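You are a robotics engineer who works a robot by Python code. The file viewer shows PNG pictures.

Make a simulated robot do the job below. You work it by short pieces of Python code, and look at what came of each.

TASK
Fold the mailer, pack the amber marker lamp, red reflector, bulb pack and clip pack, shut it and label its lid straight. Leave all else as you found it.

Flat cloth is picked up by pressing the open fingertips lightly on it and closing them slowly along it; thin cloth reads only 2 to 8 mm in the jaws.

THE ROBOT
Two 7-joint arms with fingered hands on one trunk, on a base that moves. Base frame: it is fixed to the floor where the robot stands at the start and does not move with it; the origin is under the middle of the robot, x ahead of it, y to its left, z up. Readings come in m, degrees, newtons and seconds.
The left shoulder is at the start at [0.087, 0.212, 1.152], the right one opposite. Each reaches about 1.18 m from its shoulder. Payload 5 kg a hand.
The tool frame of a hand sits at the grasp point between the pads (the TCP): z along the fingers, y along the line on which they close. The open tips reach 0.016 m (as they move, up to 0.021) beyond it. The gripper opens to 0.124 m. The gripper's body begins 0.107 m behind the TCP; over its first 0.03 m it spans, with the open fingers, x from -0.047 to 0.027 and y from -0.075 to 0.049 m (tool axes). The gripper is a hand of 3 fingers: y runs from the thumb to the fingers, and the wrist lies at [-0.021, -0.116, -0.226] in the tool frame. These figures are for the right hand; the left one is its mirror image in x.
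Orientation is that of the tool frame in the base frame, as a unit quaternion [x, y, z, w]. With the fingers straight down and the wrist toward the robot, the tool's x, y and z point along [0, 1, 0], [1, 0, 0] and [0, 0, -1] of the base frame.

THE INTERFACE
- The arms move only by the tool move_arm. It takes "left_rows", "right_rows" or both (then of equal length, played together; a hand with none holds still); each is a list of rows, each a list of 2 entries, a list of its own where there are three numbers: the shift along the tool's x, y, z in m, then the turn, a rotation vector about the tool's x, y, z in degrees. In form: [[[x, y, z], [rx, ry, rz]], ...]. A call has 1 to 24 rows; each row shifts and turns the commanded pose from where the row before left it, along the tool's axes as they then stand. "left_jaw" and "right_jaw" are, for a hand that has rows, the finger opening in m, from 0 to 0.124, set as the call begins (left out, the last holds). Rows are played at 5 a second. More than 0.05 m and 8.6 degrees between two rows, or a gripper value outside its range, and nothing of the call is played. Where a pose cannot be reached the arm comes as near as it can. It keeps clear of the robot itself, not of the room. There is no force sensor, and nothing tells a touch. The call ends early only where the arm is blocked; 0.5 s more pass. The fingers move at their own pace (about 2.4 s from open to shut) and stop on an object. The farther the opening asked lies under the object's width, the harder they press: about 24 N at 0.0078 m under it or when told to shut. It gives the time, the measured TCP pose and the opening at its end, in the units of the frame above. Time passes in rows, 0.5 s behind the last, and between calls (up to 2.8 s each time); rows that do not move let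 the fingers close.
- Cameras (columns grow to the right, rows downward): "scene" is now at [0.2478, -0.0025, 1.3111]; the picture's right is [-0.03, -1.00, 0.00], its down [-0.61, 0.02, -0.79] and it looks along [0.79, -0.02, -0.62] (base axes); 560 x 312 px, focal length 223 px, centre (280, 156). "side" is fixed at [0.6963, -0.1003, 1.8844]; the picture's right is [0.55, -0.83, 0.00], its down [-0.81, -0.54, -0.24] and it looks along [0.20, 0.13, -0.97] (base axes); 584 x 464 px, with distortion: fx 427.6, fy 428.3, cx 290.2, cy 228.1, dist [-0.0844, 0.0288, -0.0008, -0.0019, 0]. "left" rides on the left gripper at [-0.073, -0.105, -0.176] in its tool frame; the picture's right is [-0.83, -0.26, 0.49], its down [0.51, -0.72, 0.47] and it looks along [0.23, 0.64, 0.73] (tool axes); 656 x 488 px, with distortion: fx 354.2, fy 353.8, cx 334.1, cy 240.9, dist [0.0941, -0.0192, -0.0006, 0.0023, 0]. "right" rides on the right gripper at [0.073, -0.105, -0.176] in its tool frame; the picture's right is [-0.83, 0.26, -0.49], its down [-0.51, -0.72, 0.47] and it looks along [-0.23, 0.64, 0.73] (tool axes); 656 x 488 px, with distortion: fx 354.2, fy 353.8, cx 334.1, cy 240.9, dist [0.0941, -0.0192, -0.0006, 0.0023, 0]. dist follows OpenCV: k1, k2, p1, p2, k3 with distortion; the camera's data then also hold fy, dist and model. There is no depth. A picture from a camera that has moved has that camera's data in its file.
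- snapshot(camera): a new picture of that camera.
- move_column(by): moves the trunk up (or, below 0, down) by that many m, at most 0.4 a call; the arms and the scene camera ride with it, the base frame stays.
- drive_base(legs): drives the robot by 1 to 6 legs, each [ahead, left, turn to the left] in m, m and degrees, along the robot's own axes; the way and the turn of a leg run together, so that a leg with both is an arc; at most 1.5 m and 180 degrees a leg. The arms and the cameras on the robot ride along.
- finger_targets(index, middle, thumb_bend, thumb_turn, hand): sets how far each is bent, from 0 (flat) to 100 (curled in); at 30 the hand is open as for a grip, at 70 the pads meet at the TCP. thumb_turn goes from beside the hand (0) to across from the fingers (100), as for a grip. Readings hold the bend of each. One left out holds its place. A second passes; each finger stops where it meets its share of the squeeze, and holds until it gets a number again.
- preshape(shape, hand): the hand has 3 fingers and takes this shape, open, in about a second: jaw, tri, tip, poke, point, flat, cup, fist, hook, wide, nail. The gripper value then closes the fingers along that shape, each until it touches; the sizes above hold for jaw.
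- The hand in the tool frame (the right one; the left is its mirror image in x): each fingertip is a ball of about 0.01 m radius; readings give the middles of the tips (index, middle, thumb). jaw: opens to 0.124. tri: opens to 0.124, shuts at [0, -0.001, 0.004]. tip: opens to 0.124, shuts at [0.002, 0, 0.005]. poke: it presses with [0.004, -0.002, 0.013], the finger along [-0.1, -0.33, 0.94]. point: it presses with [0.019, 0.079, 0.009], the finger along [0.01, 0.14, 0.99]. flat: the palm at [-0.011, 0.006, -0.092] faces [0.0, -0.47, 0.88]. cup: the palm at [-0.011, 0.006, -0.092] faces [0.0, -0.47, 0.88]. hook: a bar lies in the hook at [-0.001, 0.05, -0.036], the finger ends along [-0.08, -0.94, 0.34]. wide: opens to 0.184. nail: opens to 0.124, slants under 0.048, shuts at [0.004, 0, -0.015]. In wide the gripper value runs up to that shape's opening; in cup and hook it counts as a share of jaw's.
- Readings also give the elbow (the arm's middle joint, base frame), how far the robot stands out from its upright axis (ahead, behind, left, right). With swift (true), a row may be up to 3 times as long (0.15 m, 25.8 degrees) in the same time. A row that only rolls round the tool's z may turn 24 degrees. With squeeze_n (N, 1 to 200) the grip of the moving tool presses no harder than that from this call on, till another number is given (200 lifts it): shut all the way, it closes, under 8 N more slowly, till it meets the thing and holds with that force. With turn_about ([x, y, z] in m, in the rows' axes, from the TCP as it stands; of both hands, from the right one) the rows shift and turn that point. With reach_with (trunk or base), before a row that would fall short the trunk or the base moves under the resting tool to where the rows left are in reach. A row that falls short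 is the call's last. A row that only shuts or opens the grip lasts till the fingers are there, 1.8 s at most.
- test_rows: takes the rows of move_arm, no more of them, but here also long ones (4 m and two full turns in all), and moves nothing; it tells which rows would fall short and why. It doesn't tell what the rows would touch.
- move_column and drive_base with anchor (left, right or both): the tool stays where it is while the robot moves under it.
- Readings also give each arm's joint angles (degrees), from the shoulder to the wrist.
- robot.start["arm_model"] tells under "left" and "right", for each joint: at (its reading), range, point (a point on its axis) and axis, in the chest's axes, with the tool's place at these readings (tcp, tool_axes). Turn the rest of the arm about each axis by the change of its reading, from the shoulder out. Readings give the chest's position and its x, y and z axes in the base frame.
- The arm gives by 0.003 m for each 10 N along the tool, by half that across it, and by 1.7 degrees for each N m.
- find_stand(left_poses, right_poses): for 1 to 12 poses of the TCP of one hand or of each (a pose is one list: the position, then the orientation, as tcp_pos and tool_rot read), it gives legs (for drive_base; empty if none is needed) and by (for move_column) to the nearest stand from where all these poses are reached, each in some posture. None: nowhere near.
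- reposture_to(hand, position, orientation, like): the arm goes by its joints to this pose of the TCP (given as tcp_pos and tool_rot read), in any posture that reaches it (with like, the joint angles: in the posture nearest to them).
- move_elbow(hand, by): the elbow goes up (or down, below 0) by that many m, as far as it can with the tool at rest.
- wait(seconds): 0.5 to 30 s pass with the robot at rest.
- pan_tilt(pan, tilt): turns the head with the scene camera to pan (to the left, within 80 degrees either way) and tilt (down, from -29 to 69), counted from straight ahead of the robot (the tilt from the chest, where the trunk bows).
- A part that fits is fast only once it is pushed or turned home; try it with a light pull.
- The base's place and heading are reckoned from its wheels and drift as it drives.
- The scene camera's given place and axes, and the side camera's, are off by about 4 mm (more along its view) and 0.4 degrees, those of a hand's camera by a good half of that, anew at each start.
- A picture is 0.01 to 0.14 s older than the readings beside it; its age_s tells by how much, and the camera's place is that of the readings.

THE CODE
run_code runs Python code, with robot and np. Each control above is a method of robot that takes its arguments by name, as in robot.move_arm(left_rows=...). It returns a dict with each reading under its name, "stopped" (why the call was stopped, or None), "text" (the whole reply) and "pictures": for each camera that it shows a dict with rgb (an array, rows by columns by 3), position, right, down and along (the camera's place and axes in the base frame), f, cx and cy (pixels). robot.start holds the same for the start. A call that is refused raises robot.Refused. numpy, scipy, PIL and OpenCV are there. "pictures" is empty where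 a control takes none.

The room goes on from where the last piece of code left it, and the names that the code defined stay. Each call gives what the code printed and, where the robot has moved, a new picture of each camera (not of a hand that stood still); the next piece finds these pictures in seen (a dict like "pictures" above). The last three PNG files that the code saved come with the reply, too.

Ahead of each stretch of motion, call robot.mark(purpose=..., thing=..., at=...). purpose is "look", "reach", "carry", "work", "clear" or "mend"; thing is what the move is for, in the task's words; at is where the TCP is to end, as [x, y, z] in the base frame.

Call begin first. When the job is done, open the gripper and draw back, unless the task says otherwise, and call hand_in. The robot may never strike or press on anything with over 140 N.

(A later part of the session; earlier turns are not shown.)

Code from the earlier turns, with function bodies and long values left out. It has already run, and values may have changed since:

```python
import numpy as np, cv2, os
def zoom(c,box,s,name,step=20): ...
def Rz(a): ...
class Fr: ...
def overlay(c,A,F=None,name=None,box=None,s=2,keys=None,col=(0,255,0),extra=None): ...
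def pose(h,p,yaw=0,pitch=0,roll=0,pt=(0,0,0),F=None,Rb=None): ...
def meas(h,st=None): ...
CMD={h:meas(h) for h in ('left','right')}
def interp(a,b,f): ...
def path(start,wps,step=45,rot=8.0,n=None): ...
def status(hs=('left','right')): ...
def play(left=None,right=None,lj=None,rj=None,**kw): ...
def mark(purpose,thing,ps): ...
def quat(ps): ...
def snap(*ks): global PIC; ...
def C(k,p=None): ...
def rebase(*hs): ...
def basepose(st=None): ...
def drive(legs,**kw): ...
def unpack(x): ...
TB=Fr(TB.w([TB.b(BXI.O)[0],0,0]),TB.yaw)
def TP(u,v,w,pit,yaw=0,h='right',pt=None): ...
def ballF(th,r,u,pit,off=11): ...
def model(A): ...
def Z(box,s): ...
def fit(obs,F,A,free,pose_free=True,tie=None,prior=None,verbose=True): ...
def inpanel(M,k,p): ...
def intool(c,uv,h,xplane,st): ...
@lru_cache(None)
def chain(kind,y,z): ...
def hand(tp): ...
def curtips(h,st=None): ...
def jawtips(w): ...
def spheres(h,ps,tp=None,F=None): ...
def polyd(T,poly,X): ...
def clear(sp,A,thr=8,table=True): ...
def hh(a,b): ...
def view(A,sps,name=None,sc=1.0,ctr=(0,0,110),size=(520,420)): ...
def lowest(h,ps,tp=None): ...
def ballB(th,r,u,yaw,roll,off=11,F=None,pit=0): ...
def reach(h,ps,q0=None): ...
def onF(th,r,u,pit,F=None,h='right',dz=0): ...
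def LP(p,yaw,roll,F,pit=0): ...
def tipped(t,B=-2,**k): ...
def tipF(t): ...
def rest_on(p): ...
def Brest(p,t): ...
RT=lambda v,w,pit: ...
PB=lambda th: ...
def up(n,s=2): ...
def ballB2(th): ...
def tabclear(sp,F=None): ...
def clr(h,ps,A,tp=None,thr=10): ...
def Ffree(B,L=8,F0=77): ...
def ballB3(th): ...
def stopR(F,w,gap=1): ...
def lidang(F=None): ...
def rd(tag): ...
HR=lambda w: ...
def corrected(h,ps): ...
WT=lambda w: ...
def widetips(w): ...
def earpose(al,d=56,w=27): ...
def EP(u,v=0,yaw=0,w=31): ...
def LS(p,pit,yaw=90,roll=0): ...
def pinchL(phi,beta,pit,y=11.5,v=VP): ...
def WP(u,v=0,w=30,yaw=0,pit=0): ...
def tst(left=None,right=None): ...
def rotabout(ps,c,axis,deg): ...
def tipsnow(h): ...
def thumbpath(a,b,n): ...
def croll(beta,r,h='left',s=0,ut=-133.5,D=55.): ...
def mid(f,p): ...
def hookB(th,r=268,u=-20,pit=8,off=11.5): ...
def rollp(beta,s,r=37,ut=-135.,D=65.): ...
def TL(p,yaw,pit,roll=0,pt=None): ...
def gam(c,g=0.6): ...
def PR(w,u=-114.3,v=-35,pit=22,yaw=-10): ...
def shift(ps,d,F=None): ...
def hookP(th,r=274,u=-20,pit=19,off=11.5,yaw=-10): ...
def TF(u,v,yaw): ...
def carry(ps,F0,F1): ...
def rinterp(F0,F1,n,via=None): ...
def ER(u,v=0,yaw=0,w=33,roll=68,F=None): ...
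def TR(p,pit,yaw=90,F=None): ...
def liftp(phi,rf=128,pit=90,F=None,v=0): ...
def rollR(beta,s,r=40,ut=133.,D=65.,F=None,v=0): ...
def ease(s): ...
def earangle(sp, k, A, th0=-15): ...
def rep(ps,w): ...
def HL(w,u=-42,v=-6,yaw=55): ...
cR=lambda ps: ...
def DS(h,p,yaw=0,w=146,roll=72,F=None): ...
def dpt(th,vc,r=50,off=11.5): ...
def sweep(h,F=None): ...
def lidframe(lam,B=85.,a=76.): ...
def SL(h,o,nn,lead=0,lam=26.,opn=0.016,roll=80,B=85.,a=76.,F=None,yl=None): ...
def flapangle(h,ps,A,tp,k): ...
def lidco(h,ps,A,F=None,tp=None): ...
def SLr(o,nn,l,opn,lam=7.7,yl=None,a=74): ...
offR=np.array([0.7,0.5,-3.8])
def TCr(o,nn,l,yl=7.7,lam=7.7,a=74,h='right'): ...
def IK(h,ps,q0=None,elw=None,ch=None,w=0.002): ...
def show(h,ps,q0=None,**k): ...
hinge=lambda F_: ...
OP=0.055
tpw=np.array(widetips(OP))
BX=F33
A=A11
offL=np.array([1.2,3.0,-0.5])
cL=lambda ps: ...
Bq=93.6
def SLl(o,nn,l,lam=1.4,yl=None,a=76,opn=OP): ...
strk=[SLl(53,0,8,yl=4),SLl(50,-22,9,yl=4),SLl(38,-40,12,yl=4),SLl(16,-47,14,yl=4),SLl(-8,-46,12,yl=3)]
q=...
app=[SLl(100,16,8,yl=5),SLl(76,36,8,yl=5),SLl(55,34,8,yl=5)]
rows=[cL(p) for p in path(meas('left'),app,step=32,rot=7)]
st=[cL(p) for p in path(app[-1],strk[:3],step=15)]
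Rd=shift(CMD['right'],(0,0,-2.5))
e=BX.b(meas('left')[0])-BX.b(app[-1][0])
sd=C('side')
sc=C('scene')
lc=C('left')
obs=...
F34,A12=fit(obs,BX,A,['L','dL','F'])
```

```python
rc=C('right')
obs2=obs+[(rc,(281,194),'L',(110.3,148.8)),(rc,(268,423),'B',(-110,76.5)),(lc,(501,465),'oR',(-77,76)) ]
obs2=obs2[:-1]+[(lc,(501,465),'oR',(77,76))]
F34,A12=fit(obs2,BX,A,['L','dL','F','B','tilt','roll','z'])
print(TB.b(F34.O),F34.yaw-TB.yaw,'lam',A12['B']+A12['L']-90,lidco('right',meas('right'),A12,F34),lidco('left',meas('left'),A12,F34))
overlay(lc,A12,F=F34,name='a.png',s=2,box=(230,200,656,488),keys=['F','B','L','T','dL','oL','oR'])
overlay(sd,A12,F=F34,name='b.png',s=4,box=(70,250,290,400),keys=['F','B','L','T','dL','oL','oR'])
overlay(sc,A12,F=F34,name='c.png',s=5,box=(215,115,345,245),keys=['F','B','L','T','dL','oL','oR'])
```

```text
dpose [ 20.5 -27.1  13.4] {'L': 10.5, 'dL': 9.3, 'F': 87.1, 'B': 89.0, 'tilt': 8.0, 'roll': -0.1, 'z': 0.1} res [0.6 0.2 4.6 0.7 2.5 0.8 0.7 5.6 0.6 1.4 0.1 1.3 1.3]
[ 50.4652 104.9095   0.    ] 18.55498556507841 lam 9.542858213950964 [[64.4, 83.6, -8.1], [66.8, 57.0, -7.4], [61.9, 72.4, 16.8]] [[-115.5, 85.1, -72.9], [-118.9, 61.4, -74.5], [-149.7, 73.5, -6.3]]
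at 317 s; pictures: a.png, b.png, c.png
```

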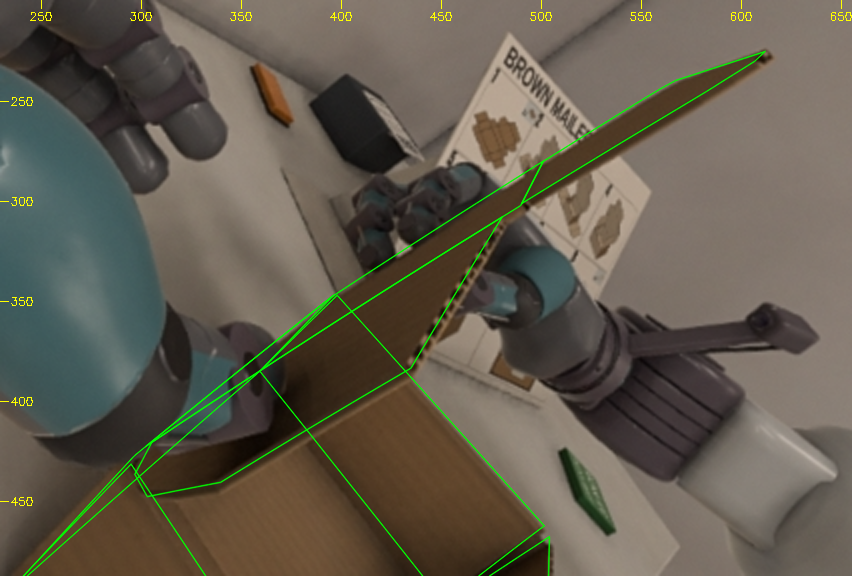

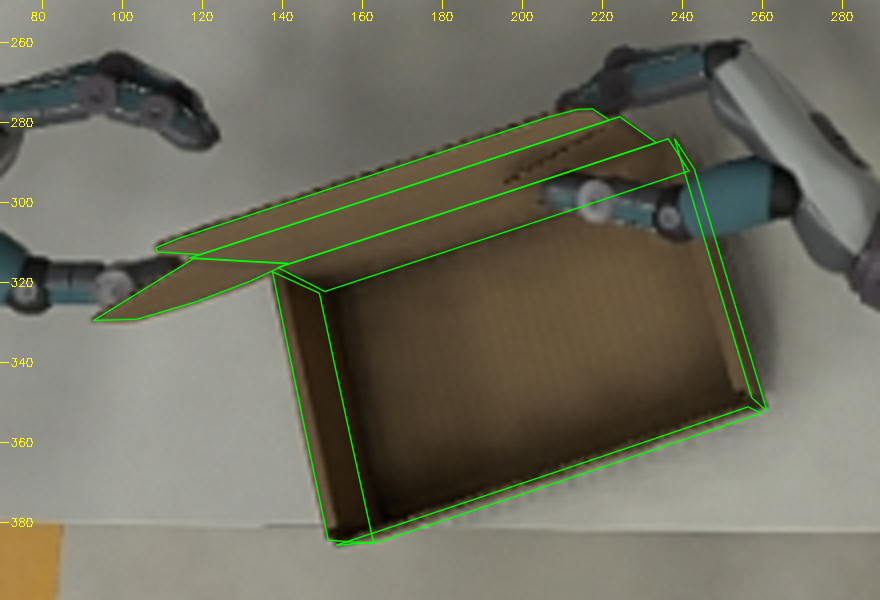

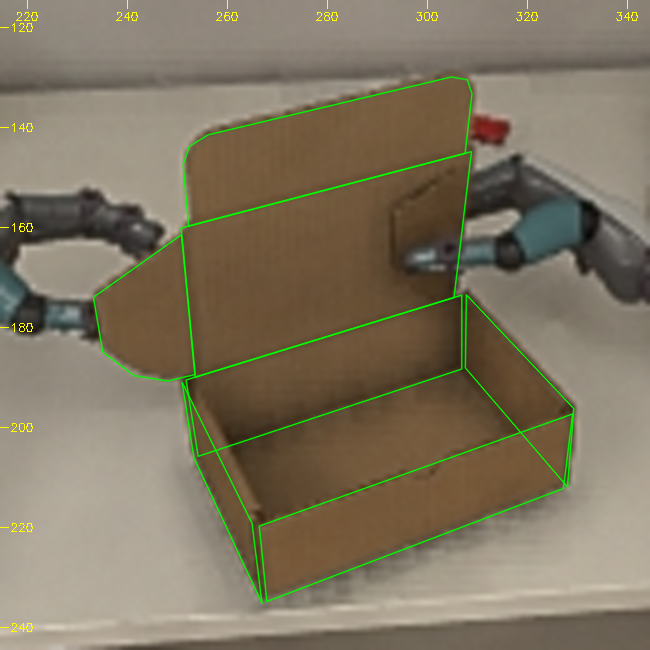

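```python
Fg=Fr(F34.w(np.array([0,6.,0])),F34.yaw)
Ag=dict(A12); Ag.update(tilt=0,roll=0,z=0,B=90,L=8,dR=95,dL=5,F=85)
tp45=np.array(widetips(0.045))
def backang(sp,A_):
    for L_ in np.arange(0,45,1.):
        A2=dict(A_); A2['L']=L_; M=model(A2)
        d={k:(polyd(M[k][0],M[k][1],sp[0])-sp[1]) for k in ('L','T','dR')}
        k=min(d,key=lambda k:d[k].min())
        if d[k].min()<0: return L_,k,str(sp[2][d[k].argmin()])
Lend=SL('left',-45,-14,2,lam=5,B=90,opn=0.008,F=Fg); Lmid_=SL('left',-10,-46,12,lam=5,B=90,opn=0.055,F=Fg)
for yaw in (35,45,55,65):
  for u,v in ((0,10),(0,18),(15,18),(-10,22)):
    ps=pose('right',(u,v,16),yaw,2,0,F=Fg); sp=spheres('right',ps,tp45,F=Fg); M=model(Ag)
    cb=(polyd(*M['B'],sp[0])-sp[1]).min()
    cf=min((polyd(*model({**Ag,'dL':th,'L':6})['dL'],sp[0])-sp[1]).min() for th in (120,140,160))
    print(yaw,u,v,'B',round(cb),backang(sp,Ag),'dR@8',round((polyd(*M['dR'],sp[0])-sp[1]).min()),'dLswing',round(cf),hh(sp,spheres('left',Lend,np.array(widetips(.008)),F=Fg))[0],hh(sp,spheres('left',Lmid_,tpw,F=Fg))[0],show('right',ps,[70,35,-60,80,-95,60,130]))
```

```text
35 0 10 B 3 (np.float64(19.0), 'L', 'palm') dR@8 22 dLswing 20 32 54 q[59, 35, -58, 92, -117, 54, 166] e0/0 el[435, -281, 239] wr[158, 64, 237]
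35 0 18 B -5 (np.float64(0.0), 'L', 'mid1') dR@8 17 dLswing 16 29 54 q[60, 34, -58, 91, -117, 54, 166] e0/0 el[430, -276, 241] wr[155, 71, 237]
35 15 18 B -5 (np.float64(0.0), 'L', 'mid1') dR@8 6 dLswing 28 40 68 q[60, 35, -58, 90, -115, 54, 164] e0/0 el[437, -277, 246] wr[169, 76, 237]
35 -10 22 B -9 (np.float64(0.0), 'L', 'mid1') dR@8 23 dLswing 6 20 46 q[60, 33, -58, 91, -118, 54, 167] e0/0 el[423, -272, 238] wr[144, 72, 237]
45 0 10 B 7 (np.float64(20.0), 'L', 'palm') dR@8 7 dLswing 20 33 51 q[63, 35, -61, 89, -107, 54, 153] e0/0 el[436, -266, 257] wr[166, 84, 237]
45 0 18 B -1 (np.float64(11.0), 'L', 'palm') dR@8 3 dLswing 16 29 52 q[63, 35, -62, 88, -106, 54, 152] e0/0 el[431, -261, 258] wr[163, 92, 237]
45 15 18 B -1 (np.float64(3.0), 'dR', 'wrist') dR@8 -9 dLswing 27 40 66 q[64, 35, -61, 87, -105, 54, 150] e0/0 el[436, -262, 261] wr[177, 97, 237]
45 -10 22 B -5 (np.float64(0.0), 'L', 'mid1') dR@8 9 dLswing 7 20 43 q[63, 34, -62, 87, -107, 54, 153] e0/0 el[424, -257, 255] wr[152, 92, 237]
55 0 10 B 12 (np.float64(4.0), 'dR', 'wrist') dR@8 -5 dLswing 19 34 50 q[65, 34, -63, 85, -98, 58, 139] e0/0 el[429, -253, 265] wr[170, 106, 237]
55 0 18 B 4 (np.float64(0.0), 'dR', 'wrist') dR@8 -8 dLswing 18 30 50 q[65, 33, -63, 84, -98, 58, 138] e0/0 el[423, -248, 265] wr[167, 113, 237]
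55 15 18 B 4 (np.float64(0.0), 'dR', 'wrist') dR@8 -22 dLswing 28 41 64 q[65, 34, -62, 83, -96, 58, 136] e0/0 el[427, -249, 267] wr[182, 118, 237]
55 -10 22 B 0 (np.float64(1.0), 'dR', 'wrist') dR@8 -3 dLswing 9 22 41 q[66, 32, -63, 83, -98, 58, 139] e0/0 el[417, -244, 264] wr[157, 114, 237]
65 0 10 B 19 (np.float64(0.0), 'dR', 'wrist') dR@8 -14 dLswing 18 31 50 q[66, 32, -63, 81, -92, 63, 126] e0/0 el[416, -240, 268] wr[171, 127, 237]
65 0 18 B 11 (np.float64(0.0), 'dR', 'wrist') dR@8 -17 dLswing 17 29 49 q[67, 31, -62, 79, -92, 63, 126] e0/0 el[410, -235, 268] wr[168, 135, 237]
65 15 18 B 11 (np.float64(0.0), 'dR', 'wrist') dR@8 -27 dLswing 30 42 63 q[67, 32, -62, 78, -91, 64, 124] e0/0 el[414, -237, 270] wr[182, 140, 237]
65 -10 22 B 7 (np.float64(0.0), 'dR', 'wrist') dR@8 -11 dLswing 8 20 40 q[67, 31, -63, 79, -92, 63, 126] e0/0 el[404, -232, 267] wr[157, 136, 237]
at 317 s; pictures: none, as the robot has not moved
```

```python
BXold=BX; BX=Fg; A=Ag
c0=CMD['right']
w1=shift(c0,(4,-2,4)); 
def rotz_at(ps,deg): return (ps[0],Rz(deg)@ps[1])
w2=rotz_at(shift(c0,(45,-14,4)),4); w3=rotz_at(shift(c0,(92,-22,6)),6)
rows=[w1,w1]+path(w1,[w2,w3],step=22)
for p in rows: print(BX.b(p[0]).round(0),lidco('right',shift(p,offR),A,tp=tp45))
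print(tst(right=rows))
mark('clear','let go of the lid',w3)
play(right=rows,rj=0.045)
status()
snap()
zoom(C('side'),(70,240,330,420),4,'a.png')
```

```text
[ 72.  74. 155.] [[72.1, 78.7, -42.2], [76.3, 54.8, -38.3], [62.8, 78.9, 23.2]]
[ 72.  74. 155.] [[72.1, 78.7, -42.2], [76.3, 54.8, -38.3], [62.8, 78.9, 23.2]]
[ 89.  69. 155.] [[88.5, 79.4, -37.2], [92.7, 55.5, -33.4], [81.1, 79.6, 28.5]]
[106.  64. 155.] [[104.9, 80.1, -32.1], [109.1, 56.2, -28.5], [99.4, 80.3, 33.8]]
[124.  60. 156.] [[121.9, 81.1, -28.4], [126.2, 57.2, -24.8], [117.7, 81.4, 37.6]]
[142.  57. 156.] [[139.3, 82.3, -25.4], [143.5, 58.4, -21.9], [135.9, 82.6, 40.6]]
[160.  54. 157.] [[156.6, 83.5, -22.5], [160.9, 59.6, -19.1], [154.2, 83.7, 43.5]]
every row is in reach
left tcp [-136.9  122.2  151. ] err [ 2.3  0.4 -3. ] [-0.2 -0.2  0.4] w 0.0555 wide [52.0, 52.0, 52.0, 100.0] elb [-709. -183.  252.] q [ 53.  46. -54.  84. -29.  26. 163.]
   tips [[-115.6, 153.4, 161.3], [-119.0, 155.7, 137.7], [-151.0, 85.3, 147.4]]
right tcp [160.2  55.5 152.8] err [ 0.5  1.2 -4.4] [-0.3 -0.4  0.2] w 0.0457 wide [55.0, 55.0, 55.0, 100.0] elb [ 291. -489.  317.] q [ 72.  42. -72.  57. -15.  54. 157.]
   tips [[156.1, 87.2, 161.8], [160.3, 88.0, 138.3], [154.1, 23.6, 152.7]]
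at 319 s; pictures: scene, right, side, a.png
```

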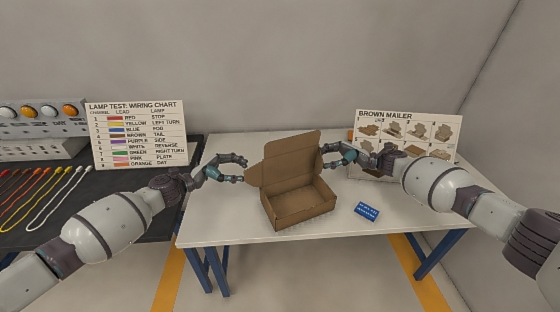

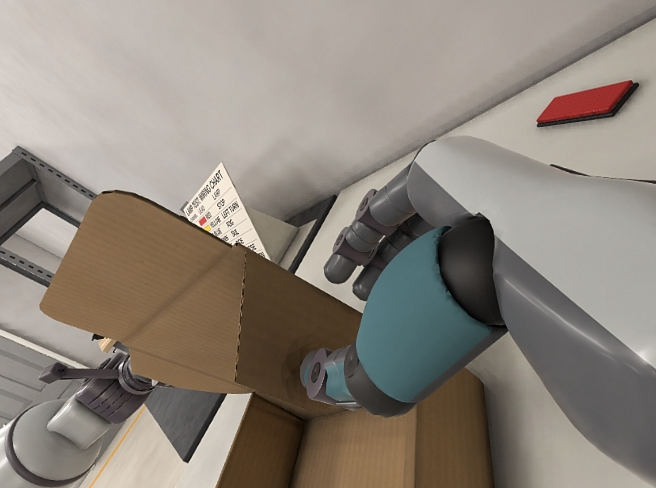

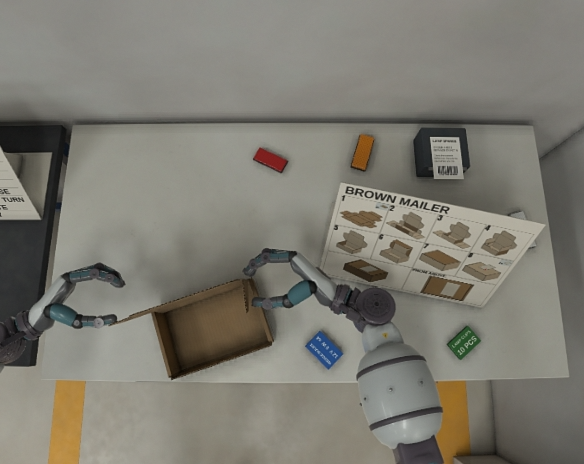

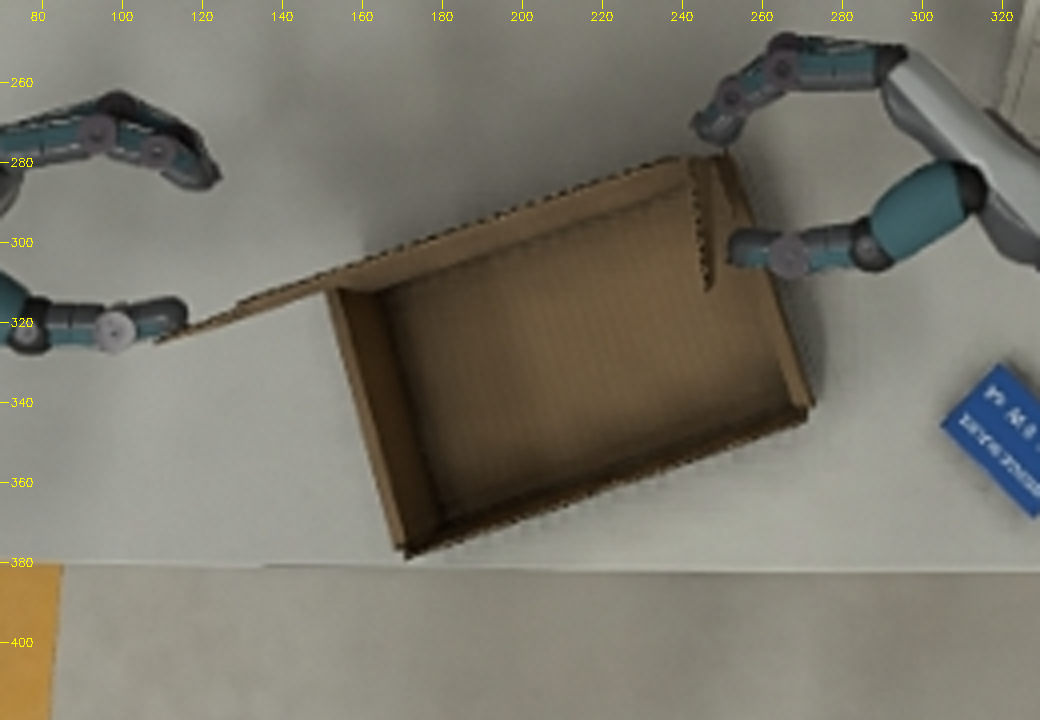

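```python
sd=C('side'); sc=C('scene'); rc=C('right'); lc=snap('left')['left']
obs=[(sd,(108.5,324.7),'dL',(119,66.7)),(sd,(171.5,379),'F',(117.5,76)),(sd,(271.5,344),'F',(-117.5,76)),(sd,(150.5,311.5),'oL',(77,76)),(sd,(168.7,376.5),'oL',(-77,76)),(sd,(273,340.5),'oR',(77,76)),(sd,(246.5,312),'dR',(-119,66.7)),
(rc,(238,246),'L',(110.3,148.8)),(rc,(235,381),'dR',(-119,66.7)),(rc,(251,393),'B',(-110,76.5)),(rc,(465,368),'oR',(-77,76)),(sc,(276,231),'base',(-121,-77)),(sc,(335,207.5),'base',(121,-77))]
F35,A13=fit(obs,BX,A,['L','dL','F','B','dR'])
print(TB.b(F35.O),F35.yaw-TB.yaw,'lam',A13['B']+A13['L']-90,lidco('right',meas('right'),A13,F35),lidco('left',meas('left'),A13,F35))
overlay(sd,A13,F=F35,name='b.png',s=4,box=(90,250,300,400),keys=['F','B','L','T','dL','dR','oL','oR'])
overlay(rc,A13,F=F35,name='a.png',s=2,box=(20,170,520,488),keys=['F','B','L','T','dL','dR','oL','oR'])
```

```text
dpose [35.1  9.5  0.6] {'L': 6.4, 'dL': -1.0, 'F': 86.3, 'B': 91.4, 'dR': 104.1} res [ 0.2  0.3  0.4  1.   1.1  0.9  0.2  1.   0.3  2.7 27.8  1.1  2.8]
[ 78.7701 130.7699   0.    ] 19.14090289748954 lam 7.718656225182926 [[121.8, 85.4, -12.9], [126.1, 61.9, -10.4], [119.2, 84.9, 51.4]] [[-149.2, 75.6, -81.2], [-152.5, 51.9, -80.2], [-185.2, 70.9, -12.1]]
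at 319 s; pictures: b.png, a.png
```

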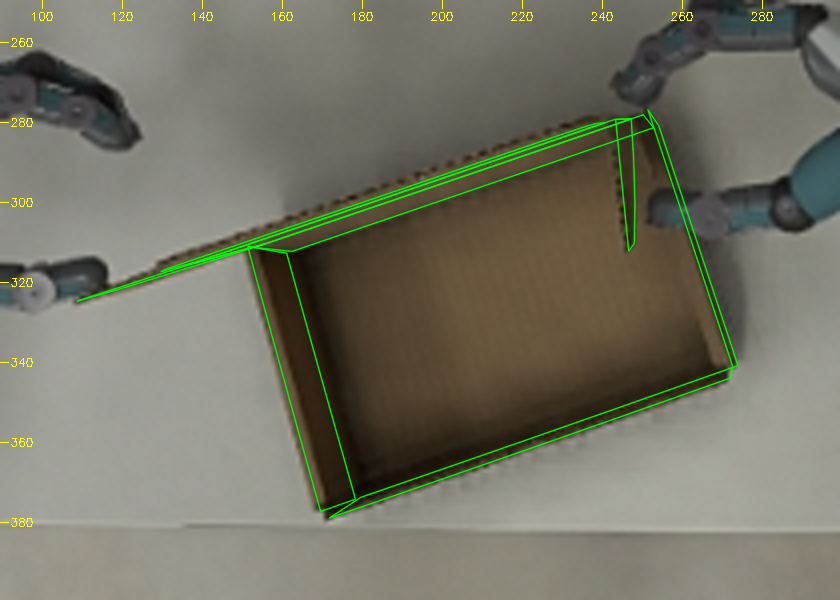

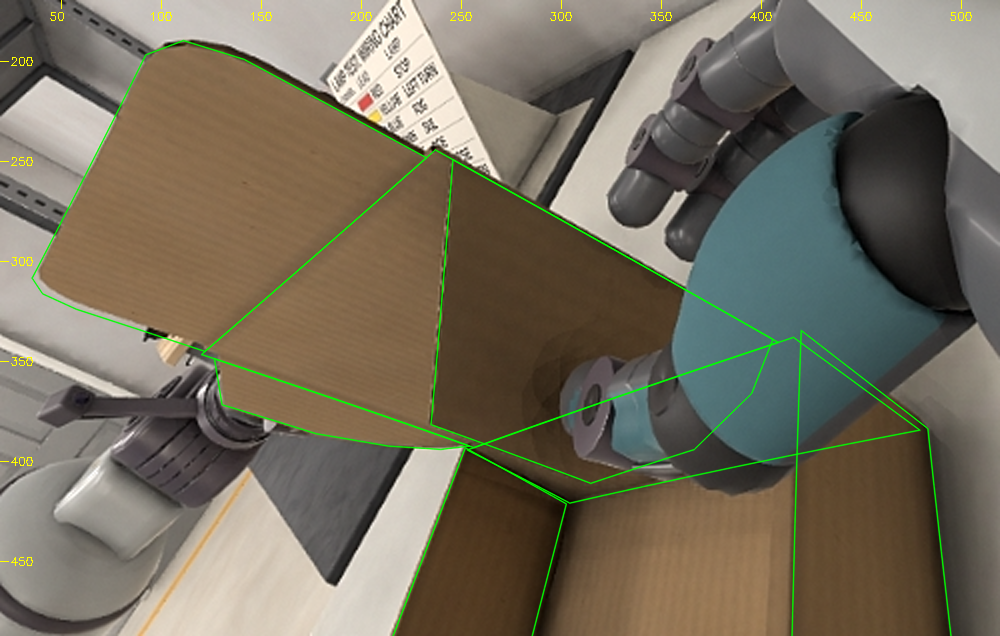

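```python
BX=F35; A=A13
for yaw in (32,37,42):
  for u,v in ((-5,10),(-12,10),(-12,12)):
    ps=pose('right',(u,v,16),yaw,2,0); sp=spheres('right',ps,tp45); M=model(A)
    cb=(polyd(*M['B'],sp[0])-sp[1]).min()
    cf=min((polyd(*model({**A,'dL':th,'L':6})['dL'],sp[0])-sp[1]).min() for th in (120,140,160))
    print(yaw,u,v,'B',round(cb),backang(sp,A),'dR',round((polyd(*M['dR'],sp[0])-sp[1]).min()),'dLswing',round(cf),show('right',ps,[70,35,-60,80,-95,60,130]))
YP=37; HP=lambda w,u=-10,v=10:pose('right',(u,v,w),YP,2,0)
c0=meas('right'); tgt=HP(45,-10,2)
def at(f,p): return (BX.w(np.array(p,float)),interp(c0,tgt,f)[1])
wps=[at(0.06,(150,40,156)),at(0.3,(158,-30,160)),at(0.6,(110,-75,150)),at(0.85,(35,-50,125)),at(1,(-8,-18,90)),tgt]
rows=path(c0,wps,step=40,rot=8); q=None
for p in rows:
    print(BX.b(p[0]).round(0),clear(spheres('right',p,tp45),A,16,table=False)[:3],show('right',p,q)); q=IK('right',p,q)[0]
print(tst(right=[cR(p) for p in rows]))
```

```text
32 -5 10 B 1 (np.float64(16.0), 'L', 'palm') dR 22 dLswing 14 q[60, 36, -58, 90, -116, 53, 166] e0/0 el[440, -281, 246] wr[181, 78, 237]
32 -12 10 B 1 (np.float64(16.0), 'L', 'palm') dR 28 dLswing 10 q[60, 36, -58, 90, -117, 54, 166] e0/0 el[437, -281, 244] wr[174, 75, 237]
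32 -12 12 B -1 (np.float64(14.0), 'L', 'palm') dR 26 dLswing 8 q[60, 36, -58, 90, -117, 54, 166] e0/0 el[436, -279, 244] wr[173, 77, 237]
37 -5 10 B 2 (np.float64(16.0), 'L', 'palm') dR 15 dLswing 14 q[62, 36, -59, 88, -110, 53, 159] e0/0 el[441, -274, 256] wr[185, 88, 237]
37 -12 10 B 2 (np.float64(16.0), 'L', 'palm') dR 20 dLswing 10 q[62, 36, -59, 89, -111, 53, 159] e0/0 el[439, -273, 254] wr[179, 85, 237]
37 -12 12 B 0 (np.float64(14.0), 'L', 'palm') dR 19 dLswing 9 q[62, 36, -60, 88, -111, 53, 159] e0/0 el[437, -272, 254] wr[178, 87, 237]
42 -5 10 B 4 (np.float64(16.0), 'L', 'palm') dR 8 dLswing 15 q[64, 36, -61, 86, -105, 54, 151] e0/0 el[440, -267, 262] wr[189, 98, 237]
42 -12 10 B 4 (np.float64(16.0), 'L', 'palm') dR 13 dLswing 9 q[63, 36, -61, 87, -106, 54, 152] e0/0 el[438, -266, 261] wr[183, 95, 237]
42 -12 12 B 2 (np.float64(14.0), 'L', 'palm') dR 12 dLswing 9 q[64, 36, -61, 86, -106, 54, 152] e0/0 el[436, -265, 261] wr[182, 97, 237]
[151.  33. 156.] [] q[74, 43, -74, 55, -19, 58, 154] e0/0 el[484, -257, 335] wr[457, 163, 196]
[154.   8. 158.] [] q[75, 46, -75, 61, -23, 57, 152] e0/0 el[506, -272, 349] wr[465, 149, 218]
[157. -17. 159.] [] q[76, 50, -76, 66, -27, 56, 150] e0/0 el[526, -288, 365] wr[471, 133, 241]
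[151. -36. 159.] [] q[78, 53, -77, 71, -31, 54, 148] e0/0 el[541, -301, 379] wr[465, 119, 261]
[138. -49. 156.] [] q[79, 55, -79, 77, -36, 51, 147] e0/0 el[551, -310, 391] wr[446, 106, 279]
[124. -62. 153.] [(15, 'dR', 'idx2'), (15, 'dR', 'idx3')] q[81, 57, -81, 82, -42, 48, 148] e0/0 el[560, -318, 403] wr[426, 90, 295]
[110. -75. 150.] [(15, 'dR', 'idx2')] q[83, 58, -84, 88, -49, 45, 149] e0/0 el[568, -325, 416] wr[403, 73, 311]
[ 85. -67. 142.] [(-7, 'dR', 'mid1'), (-7, 'dR', 'mid2'), (10, 'dR', 'mid3')] q[86, 57, -87, 91, -57, 42, 152] e0/0 el[561, -311, 423] wr[361, 70, 319]
[ 59. -58. 133.] [(13, 'dR', 'mid1')] q[89, 55, -90, 95, -67, 39, 156] e0/0 el[552, -295, 431] wr[317, 65, 325]
[ 33. -49. 124.] [] q[91, 52, -94, 97, -77, 37, 162] e0/0 el[540, -276, 439] wr[272, 59, 329]
[  9. -30. 104.] [] q[93, 48, -97, 98, -88, 35, 168] e0/0 el[518, -249, 440] wr[225, 60, 319]
[ -8. -13.  79.] [] q[86, 45, -89, 96, -99, 40, 170] e0/0 el[497, -240, 397] wr[190, 65, 300]
[-10.   2.  45.] [(8, 'L', 'mid1'), (8, 'L', 'mid2'), (12, 'L', 'palm')] q[84, 42, -90, 92, -99, 38, 168] e0/0 el[480, -231, 380] wr[183, 78, 266]
every row is in reach
at 319 s; pictures: scene, side
```

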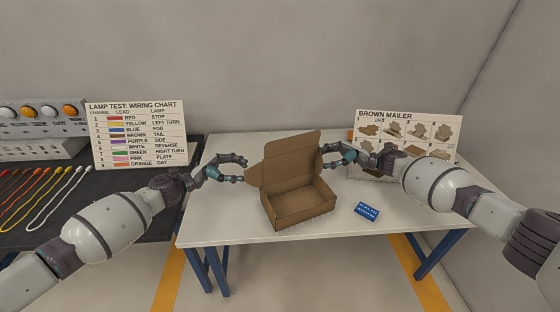

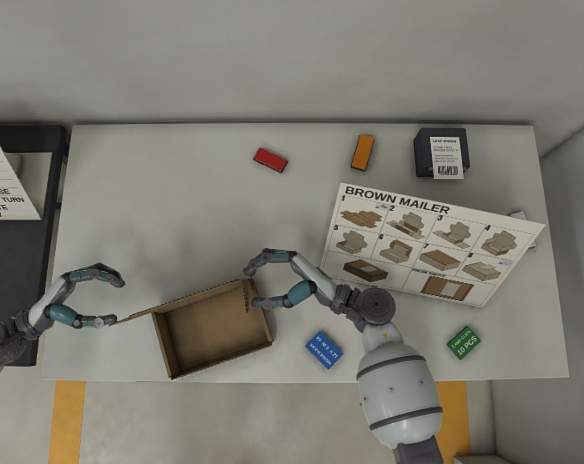

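```python
YP=39; HP=lambda w,u=-8,v=7:pose('right',(u,v,w),YP,2,0)
tgt=HP(45,-8,0)
wps=[at(0.06,(150,40,156)),at(0.3,(160,-40,158)),at(0.58,(112,-100,148)),at(0.85,(35,-75,125)),at(1,(-8,-22,88)),tgt]
rows=path(c0,wps,step=42,rot=8)
Bq=A['B']; lam=7.7; offL=np.array([2.1,0.6,-2.6]); offR=np.array([0.5,1.,-4.4])
def SLl(o,nn,l,lam=7.7,yl=None,a=76,opn=OP): return SL('left',o,nn,l,lam=lam,B=Bq,opn=opn,yl=yl,a=a)
appL=[SLl(78,32,2,yl=10),SLl(56,33,6,yl=12)]
rowsL=path(meas('left'),appL,n=len(rows))
for p,pl in zip(rows,rowsL):
    print(BX.b(p[0]).round(0),clear(spheres('right',p,tp45),A,16,table=False)[:2],BX.b(pl[0]).round(0),clear(spheres('left',pl,tpw),A,16,table=False)[:2])
t_=tst(left=[cL(p) for p in rowsL],right=[cR(p) for p in rows]); print(t_)
```

```text
[151.  31. 156.] [] [-173.  116.  152.] [(4, 'dL', 'th3')]
[155.   2. 157.] [] [-174.  118.  153.] [(6, 'dL', 'th3')]
[158. -26. 158.] [] [-176.  120.  154.] [(7, 'dL', 'th3')]
[152. -50. 156.] [] [-178.  122.  155.] [(9, 'dL', 'th3')]
[137. -68. 153.] [] [-180.  123.  156.] [(11, 'dL', 'th3')]
[123. -87. 150.] [] [-181.  125.  157.] [(12, 'dL', 'th3')]
[105. -98. 146.] [] [-183.  127.  158.] [(14, 'dL', 'th3')]
[ 81. -90. 139.] [] [-185.  129.  159.] [(16, 'dL', 'th3')]
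[ 56. -82. 131.] [] [-186.  131.  160.] []
[ 32. -71. 122.] [] [-188.  132.  161.] []
[ 10. -44. 103.] [(14, 'F', 'th3')] [-190.  134.  162.] []
[ -8. -18.  81.] [] [-177.  134.  163.] [(15, 'dL', 'th2'), (15, 'dL', 'th3')]
[-8.  0. 45.] [(11, 'L', 'mid1'), (11, 'L', 'mid2')] [-165.  135.  164.] [(9, 'dL', 'th2'), (11, 'dL', 'th3')]
every row is in reach
at 319 s; pictures: scene, side
```

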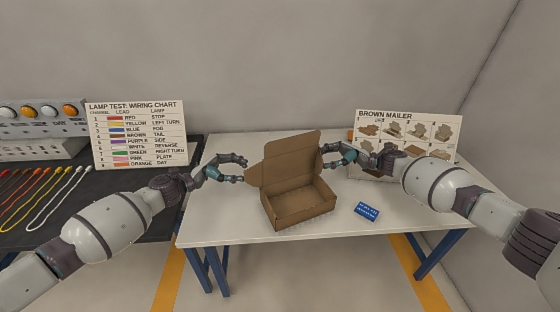

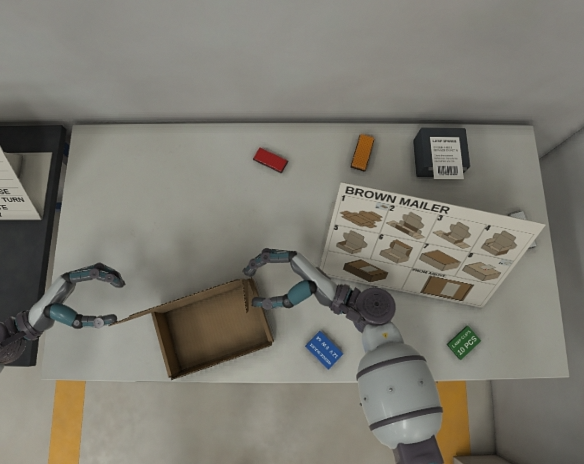

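```python
mark('reach','floor of the mailer, to hold it',HP(16))
play(left=[cL(p) for p in rowsL],right=[cR(p) for p in rows]+[cR(HP(28,-8,4))])
status()
eR=BX.b(meas('right')[0])-BX.b(CMD['right'][0]); offR=eR.copy(); print('offR',offR.round(1))
play(right=[cR(HP(18)),cR(HP(13)),cR(HP(9))])
status(('right',))
snap()
zoom(C('side'),(70,240,330,420),4,'a.png')
```

```text
left tcp [-165.6  134.4  163.8] err [ 1.8  0.1 -2.4] [-0.1 -0.2 -0. ] w 0.0555 wide [52.0, 52.0, 52.0, 100.0] elb [-744. -233.  205.] q [ 42.  43. -43.  94. -22.   2. 145.]
   tips [[-155.6, 169.0, 179.2], [-159.4, 173.3, 155.9], [-166.7, 95.7, 154.7]]
right tcp [-7.8  2.5 29.3] err [ 0.7 -0.5 -3.1] [-0.2 -0.2  0. ] w 0.0456 wide [55.0, 55.0, 55.0, 100.0] elb [ 259. -454.  409.] q [  90.   41. -100.   90.  -91.   32.  163.]
   tips [[-35.2, 22.9, 25.7], [-17.3, 36.5, 25.2], [11.9, -23.0, 24.9]]
offR [ 0.7 -0.5 -3.1]
right tcp [-8.6  7.9 16.5] err [0.2 0.3 4.4] [-0.8 -0.5  0. ] w 0.0463 wide [55.0, 56.0, 54.0, 100.0] elb [ 253. -445.  403.] q [  89.   40. -100.   88.  -91.   32.  162.]
   tips [[-35.9, 28.3, 12.5], [-18.0, 41.9, 12.0], [12.5, -19.0, 12.4]]
at 324 s; pictures: scene, right, left, side, a.png
```

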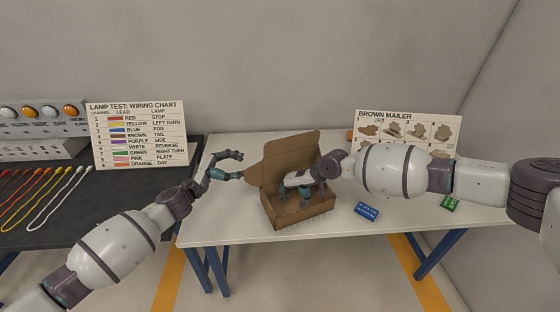

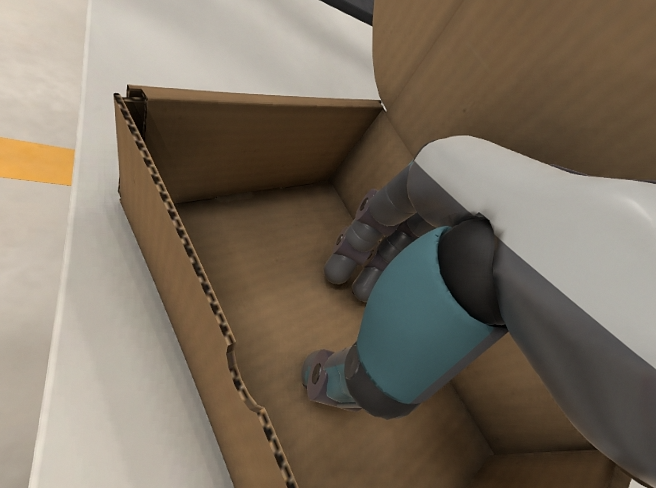

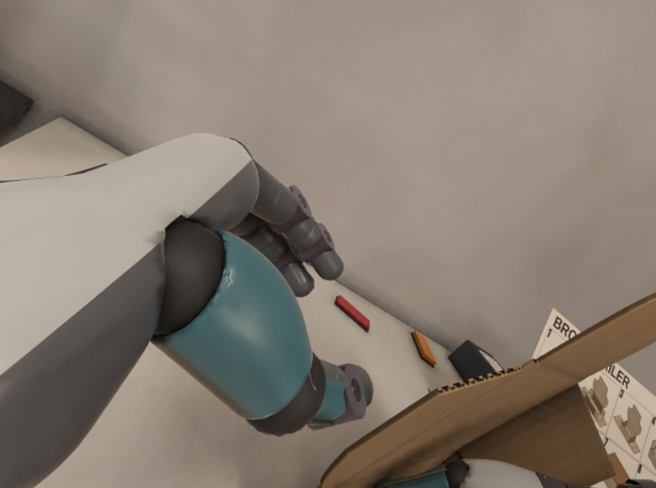

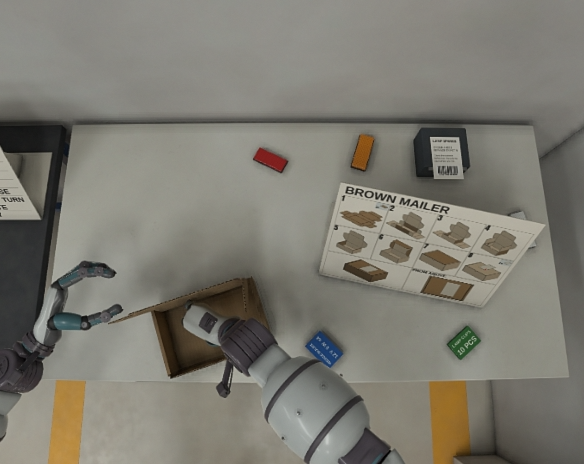

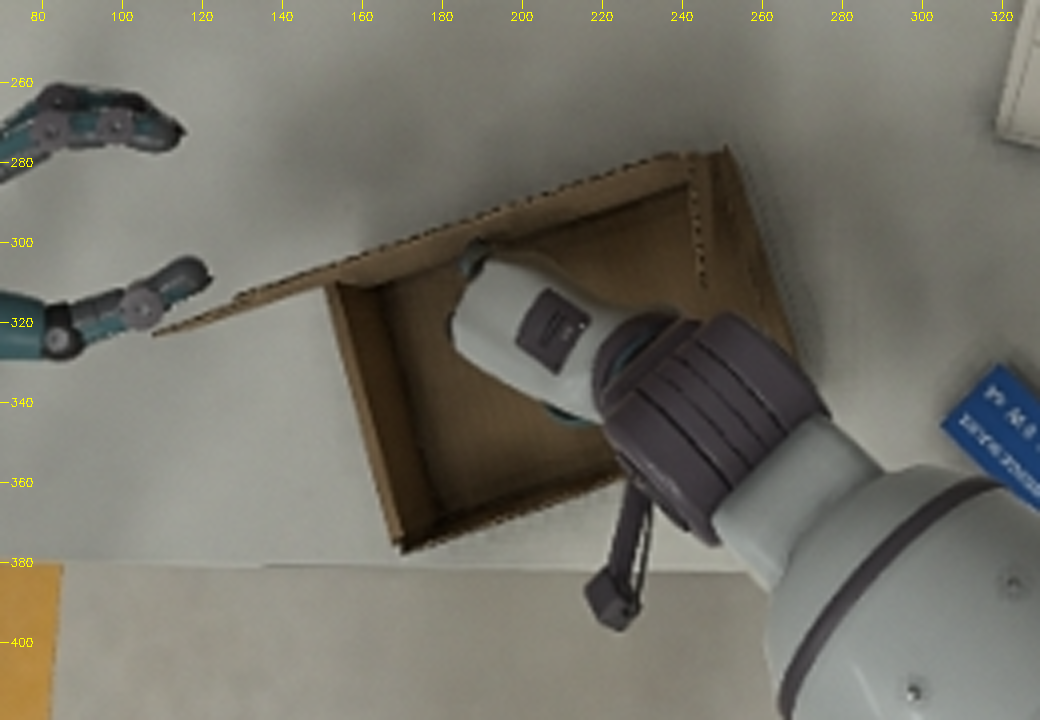

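```python
strk=[SLl(55,0,7,yl=12),SLl(54,-16,8,yl=12),SLl(49,-33,10,yl=12),SLl(38,-44,12,yl=12)]
st=[cL(p) for p in path(appL[-1],strk,step=14)]
print(tst(left=st))
mark('work','left dust flap of the mailer',st[-1])
play(left=[CMD['left']]+st,right=[cR(HP(6))])
status()
snap()
zoom(C('side'),(70,240,330,420),4,'a.png')
```

```text
every row is in reach
left tcp [-147.   61.  154.] err [-1.6  3.3 -1.9] [-0.3 -0.   0.2] w 0.0529 wide [52.0, 52.0, 54.0, 100.0] elb [-763. -238.  207.] q [ 41.  45. -47. 100. -21.   2. 143.]
   tips [[-133.3, 94.5, 169.0], [-137.2, 99.1, 145.7], [-151.6, 27.8, 144.9]]
right tcp [-8.   6.2 17.3] err [ 0.7 -1.4  8.2] [-1.  -1.   0.2] w 0.0438 wide [55.0, 56.0, 57.0, 100.0] elb [ 255. -447.  403.] q [  89.   40. -100.   88.  -91.   33.  162.]
   tips [[-35.4, 26.5, 13.0], [-16.1, 40.4, 11.6], [14.3, -20.4, 12.7]]
at 326 s; pictures: scene, left, side, a.png
```

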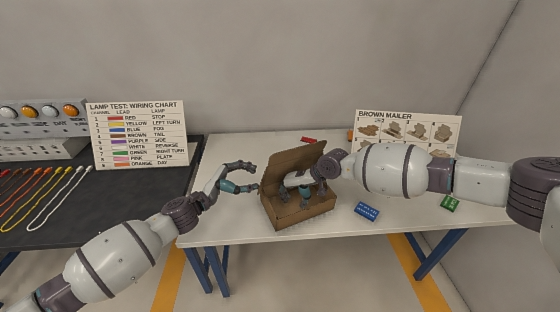

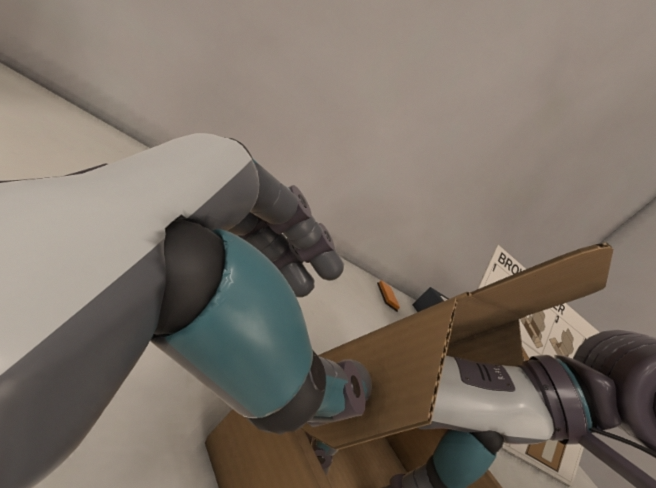

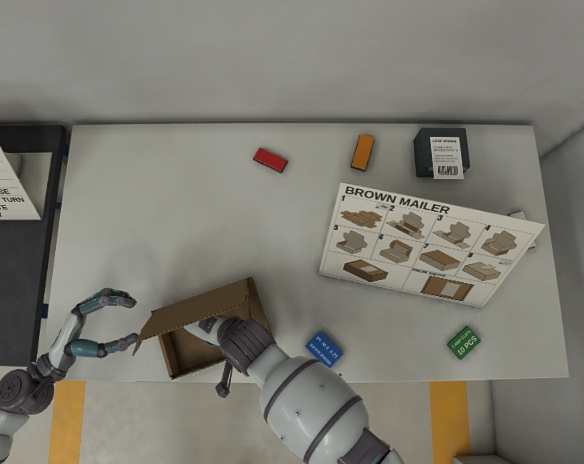

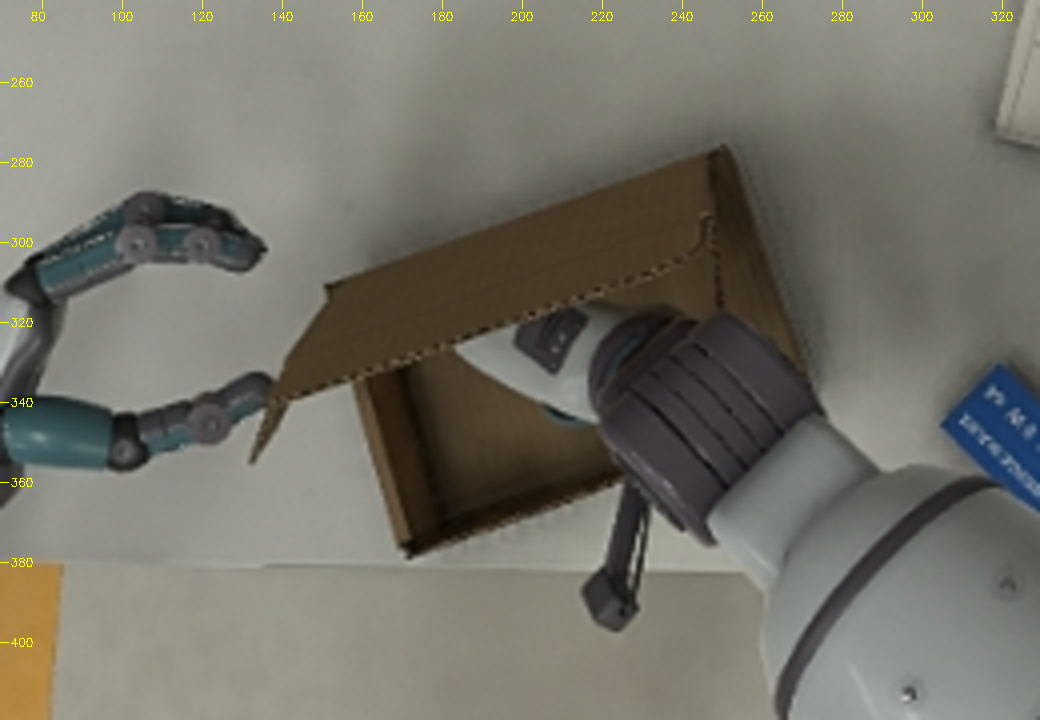

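```python
sd=C('side'); sc=C('scene'); lc=C('left'); rc=snap('right')['right']
obs=[(sd,(132.5,355),'dL',(119,66.7)),(sd,(172,379),'F',(117.5,76)),(sd,(150.5,311),'oL',(77,76)),(sd,(169,376.5),'oL',(-77,76)),(sd,(251,275.7),'oR',(-77,76)),(sd,(141,330),'L',(-110.3,148.8)),(sd,(247.5,293),'L',(110.3,148.8)),
(lc,(431,422),'dL',(119,66.7)),(lc,(459,294),'L',(-110.3,148.8)),(lc,(205,441),'base',(-121,77))]
A1=dict(A); A1['dL']=55; A1['L']=15
F36,A14=fit(obs,BX,A1,['L','dL','B'])
print(TB.b(F36.O),F36.yaw-TB.yaw,'lam',A14['B']+A14['L']-90,lidco('left',meas('left'),A14,F36))
Ar=dict(A14); Ar['B']=91.4; Ar['L']=6.4; print('vs rest',lidco('left',meas('left'),Ar,F36))
BX=F36; A=A14
strk=[SLl(27,-49,14,yl=12),SLl(10,-49,14,yl=11),SLl(-8,-46,12,yl=10)]
for p in strk: print(lidco('left',p,Ar,tp=tpw),flapangle('left',p,Ar,tpw,'dL'),hh(spheres('left',p,tpw),spheres('right',meas('right'))))
st=path(CMD['left'],[cL(p) for p in strk],step=12); print(tst(left=st))
```

```text
dpose [-1.1  1.6  0.5] {'L': 21.0, 'dL': 52.6, 'B': 89.4} res [1.8 0.6 0.1 0.6 0.7 0.8 0.5 0.7 2.4 1. ]
[ 77.2046 131.9007   0.    ] 19.633035986822833 lam 20.412758159711586 [[-131.4, 82.0, -47.8], [-135.2, 58.5, -44.1], [-150.3, 82.6, 22.8]]
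vs rest [[-131.4, 90.1, -31.4], [-135.2, 66.4, -32.8], [-150.3, 75.3, 37.7]]
[[-115.7, 89.4, -22.8], [-119.8, 65.4, -25.6], [-136.8, 76.0, 48.9]] 76.0 (79, 'th3', 'palm')
[[-98.7, 88.1, -23.0], [-102.8, 64.1, -25.4], [-119.8, 76.0, 48.9]] 94.0 (63, 'th3', 'palm')
[[-83.2, 86.9, -27.0], [-87.4, 62.8, -28.8], [-101.8, 76.0, 45.9]] 118.0 (45, 'th3', 'palm')
every row is in reach
at 327 s; pictures: scene, left, side
```

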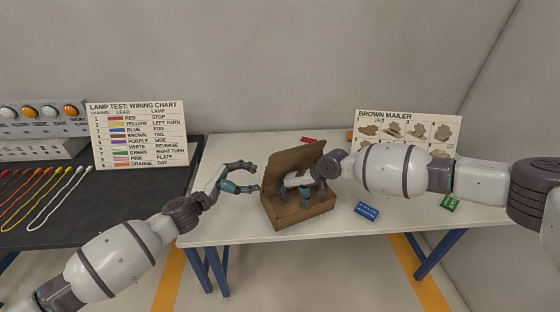

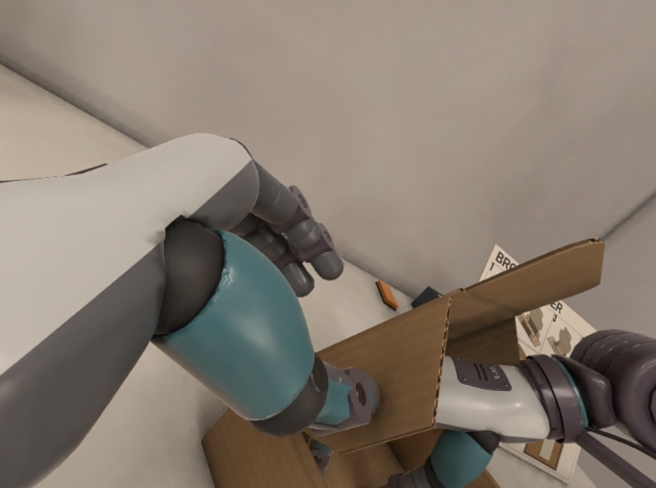

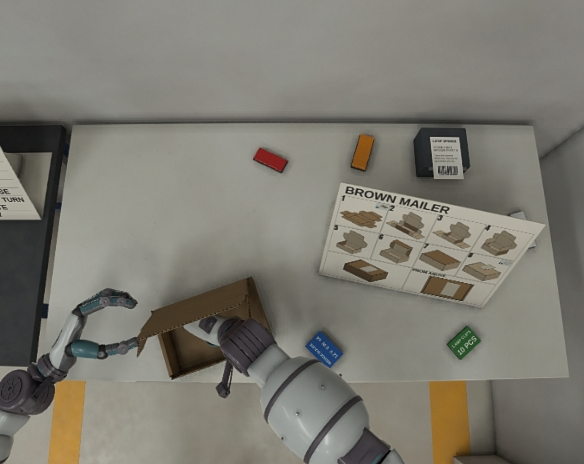

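```python
play(left=st)
status()
snap()
zoom(C('side'),(70,240,330,420),4,'a.png')
```

```text
left tcp [-98.   55.3 154.1] err [ 1.4 -0.6 -0.2] [-0.3 -0.4  0. ] w 0.055 wide [52.0, 52.0, 52.0, 100.0] elb [-734. -217.  205.] q [ 45.  42. -52.  99. -19.  -2. 143.]
   tips [[-84.3, 89.3, 168.0], [-88.1, 93.1, 144.6], [-101.6, 17.0, 146.3]]
right tcp [-6.4  4.7 16.8] err [ 1.1 -1.3  7.7] [-1.1 -1.1  0.4] w 0.0461 wide [55.0, 55.0, 55.0, 100.0] elb [ 248. -449.  403.] q [  89.   39. -100.   87.  -91.   33.  162.]
   tips [[-33.7, 25.1, 12.4], [-14.9, 40.4, 12.6], [14.4, -21.5, 12.9]]
at 328 s; pictures: scene, left, side, a.png
```

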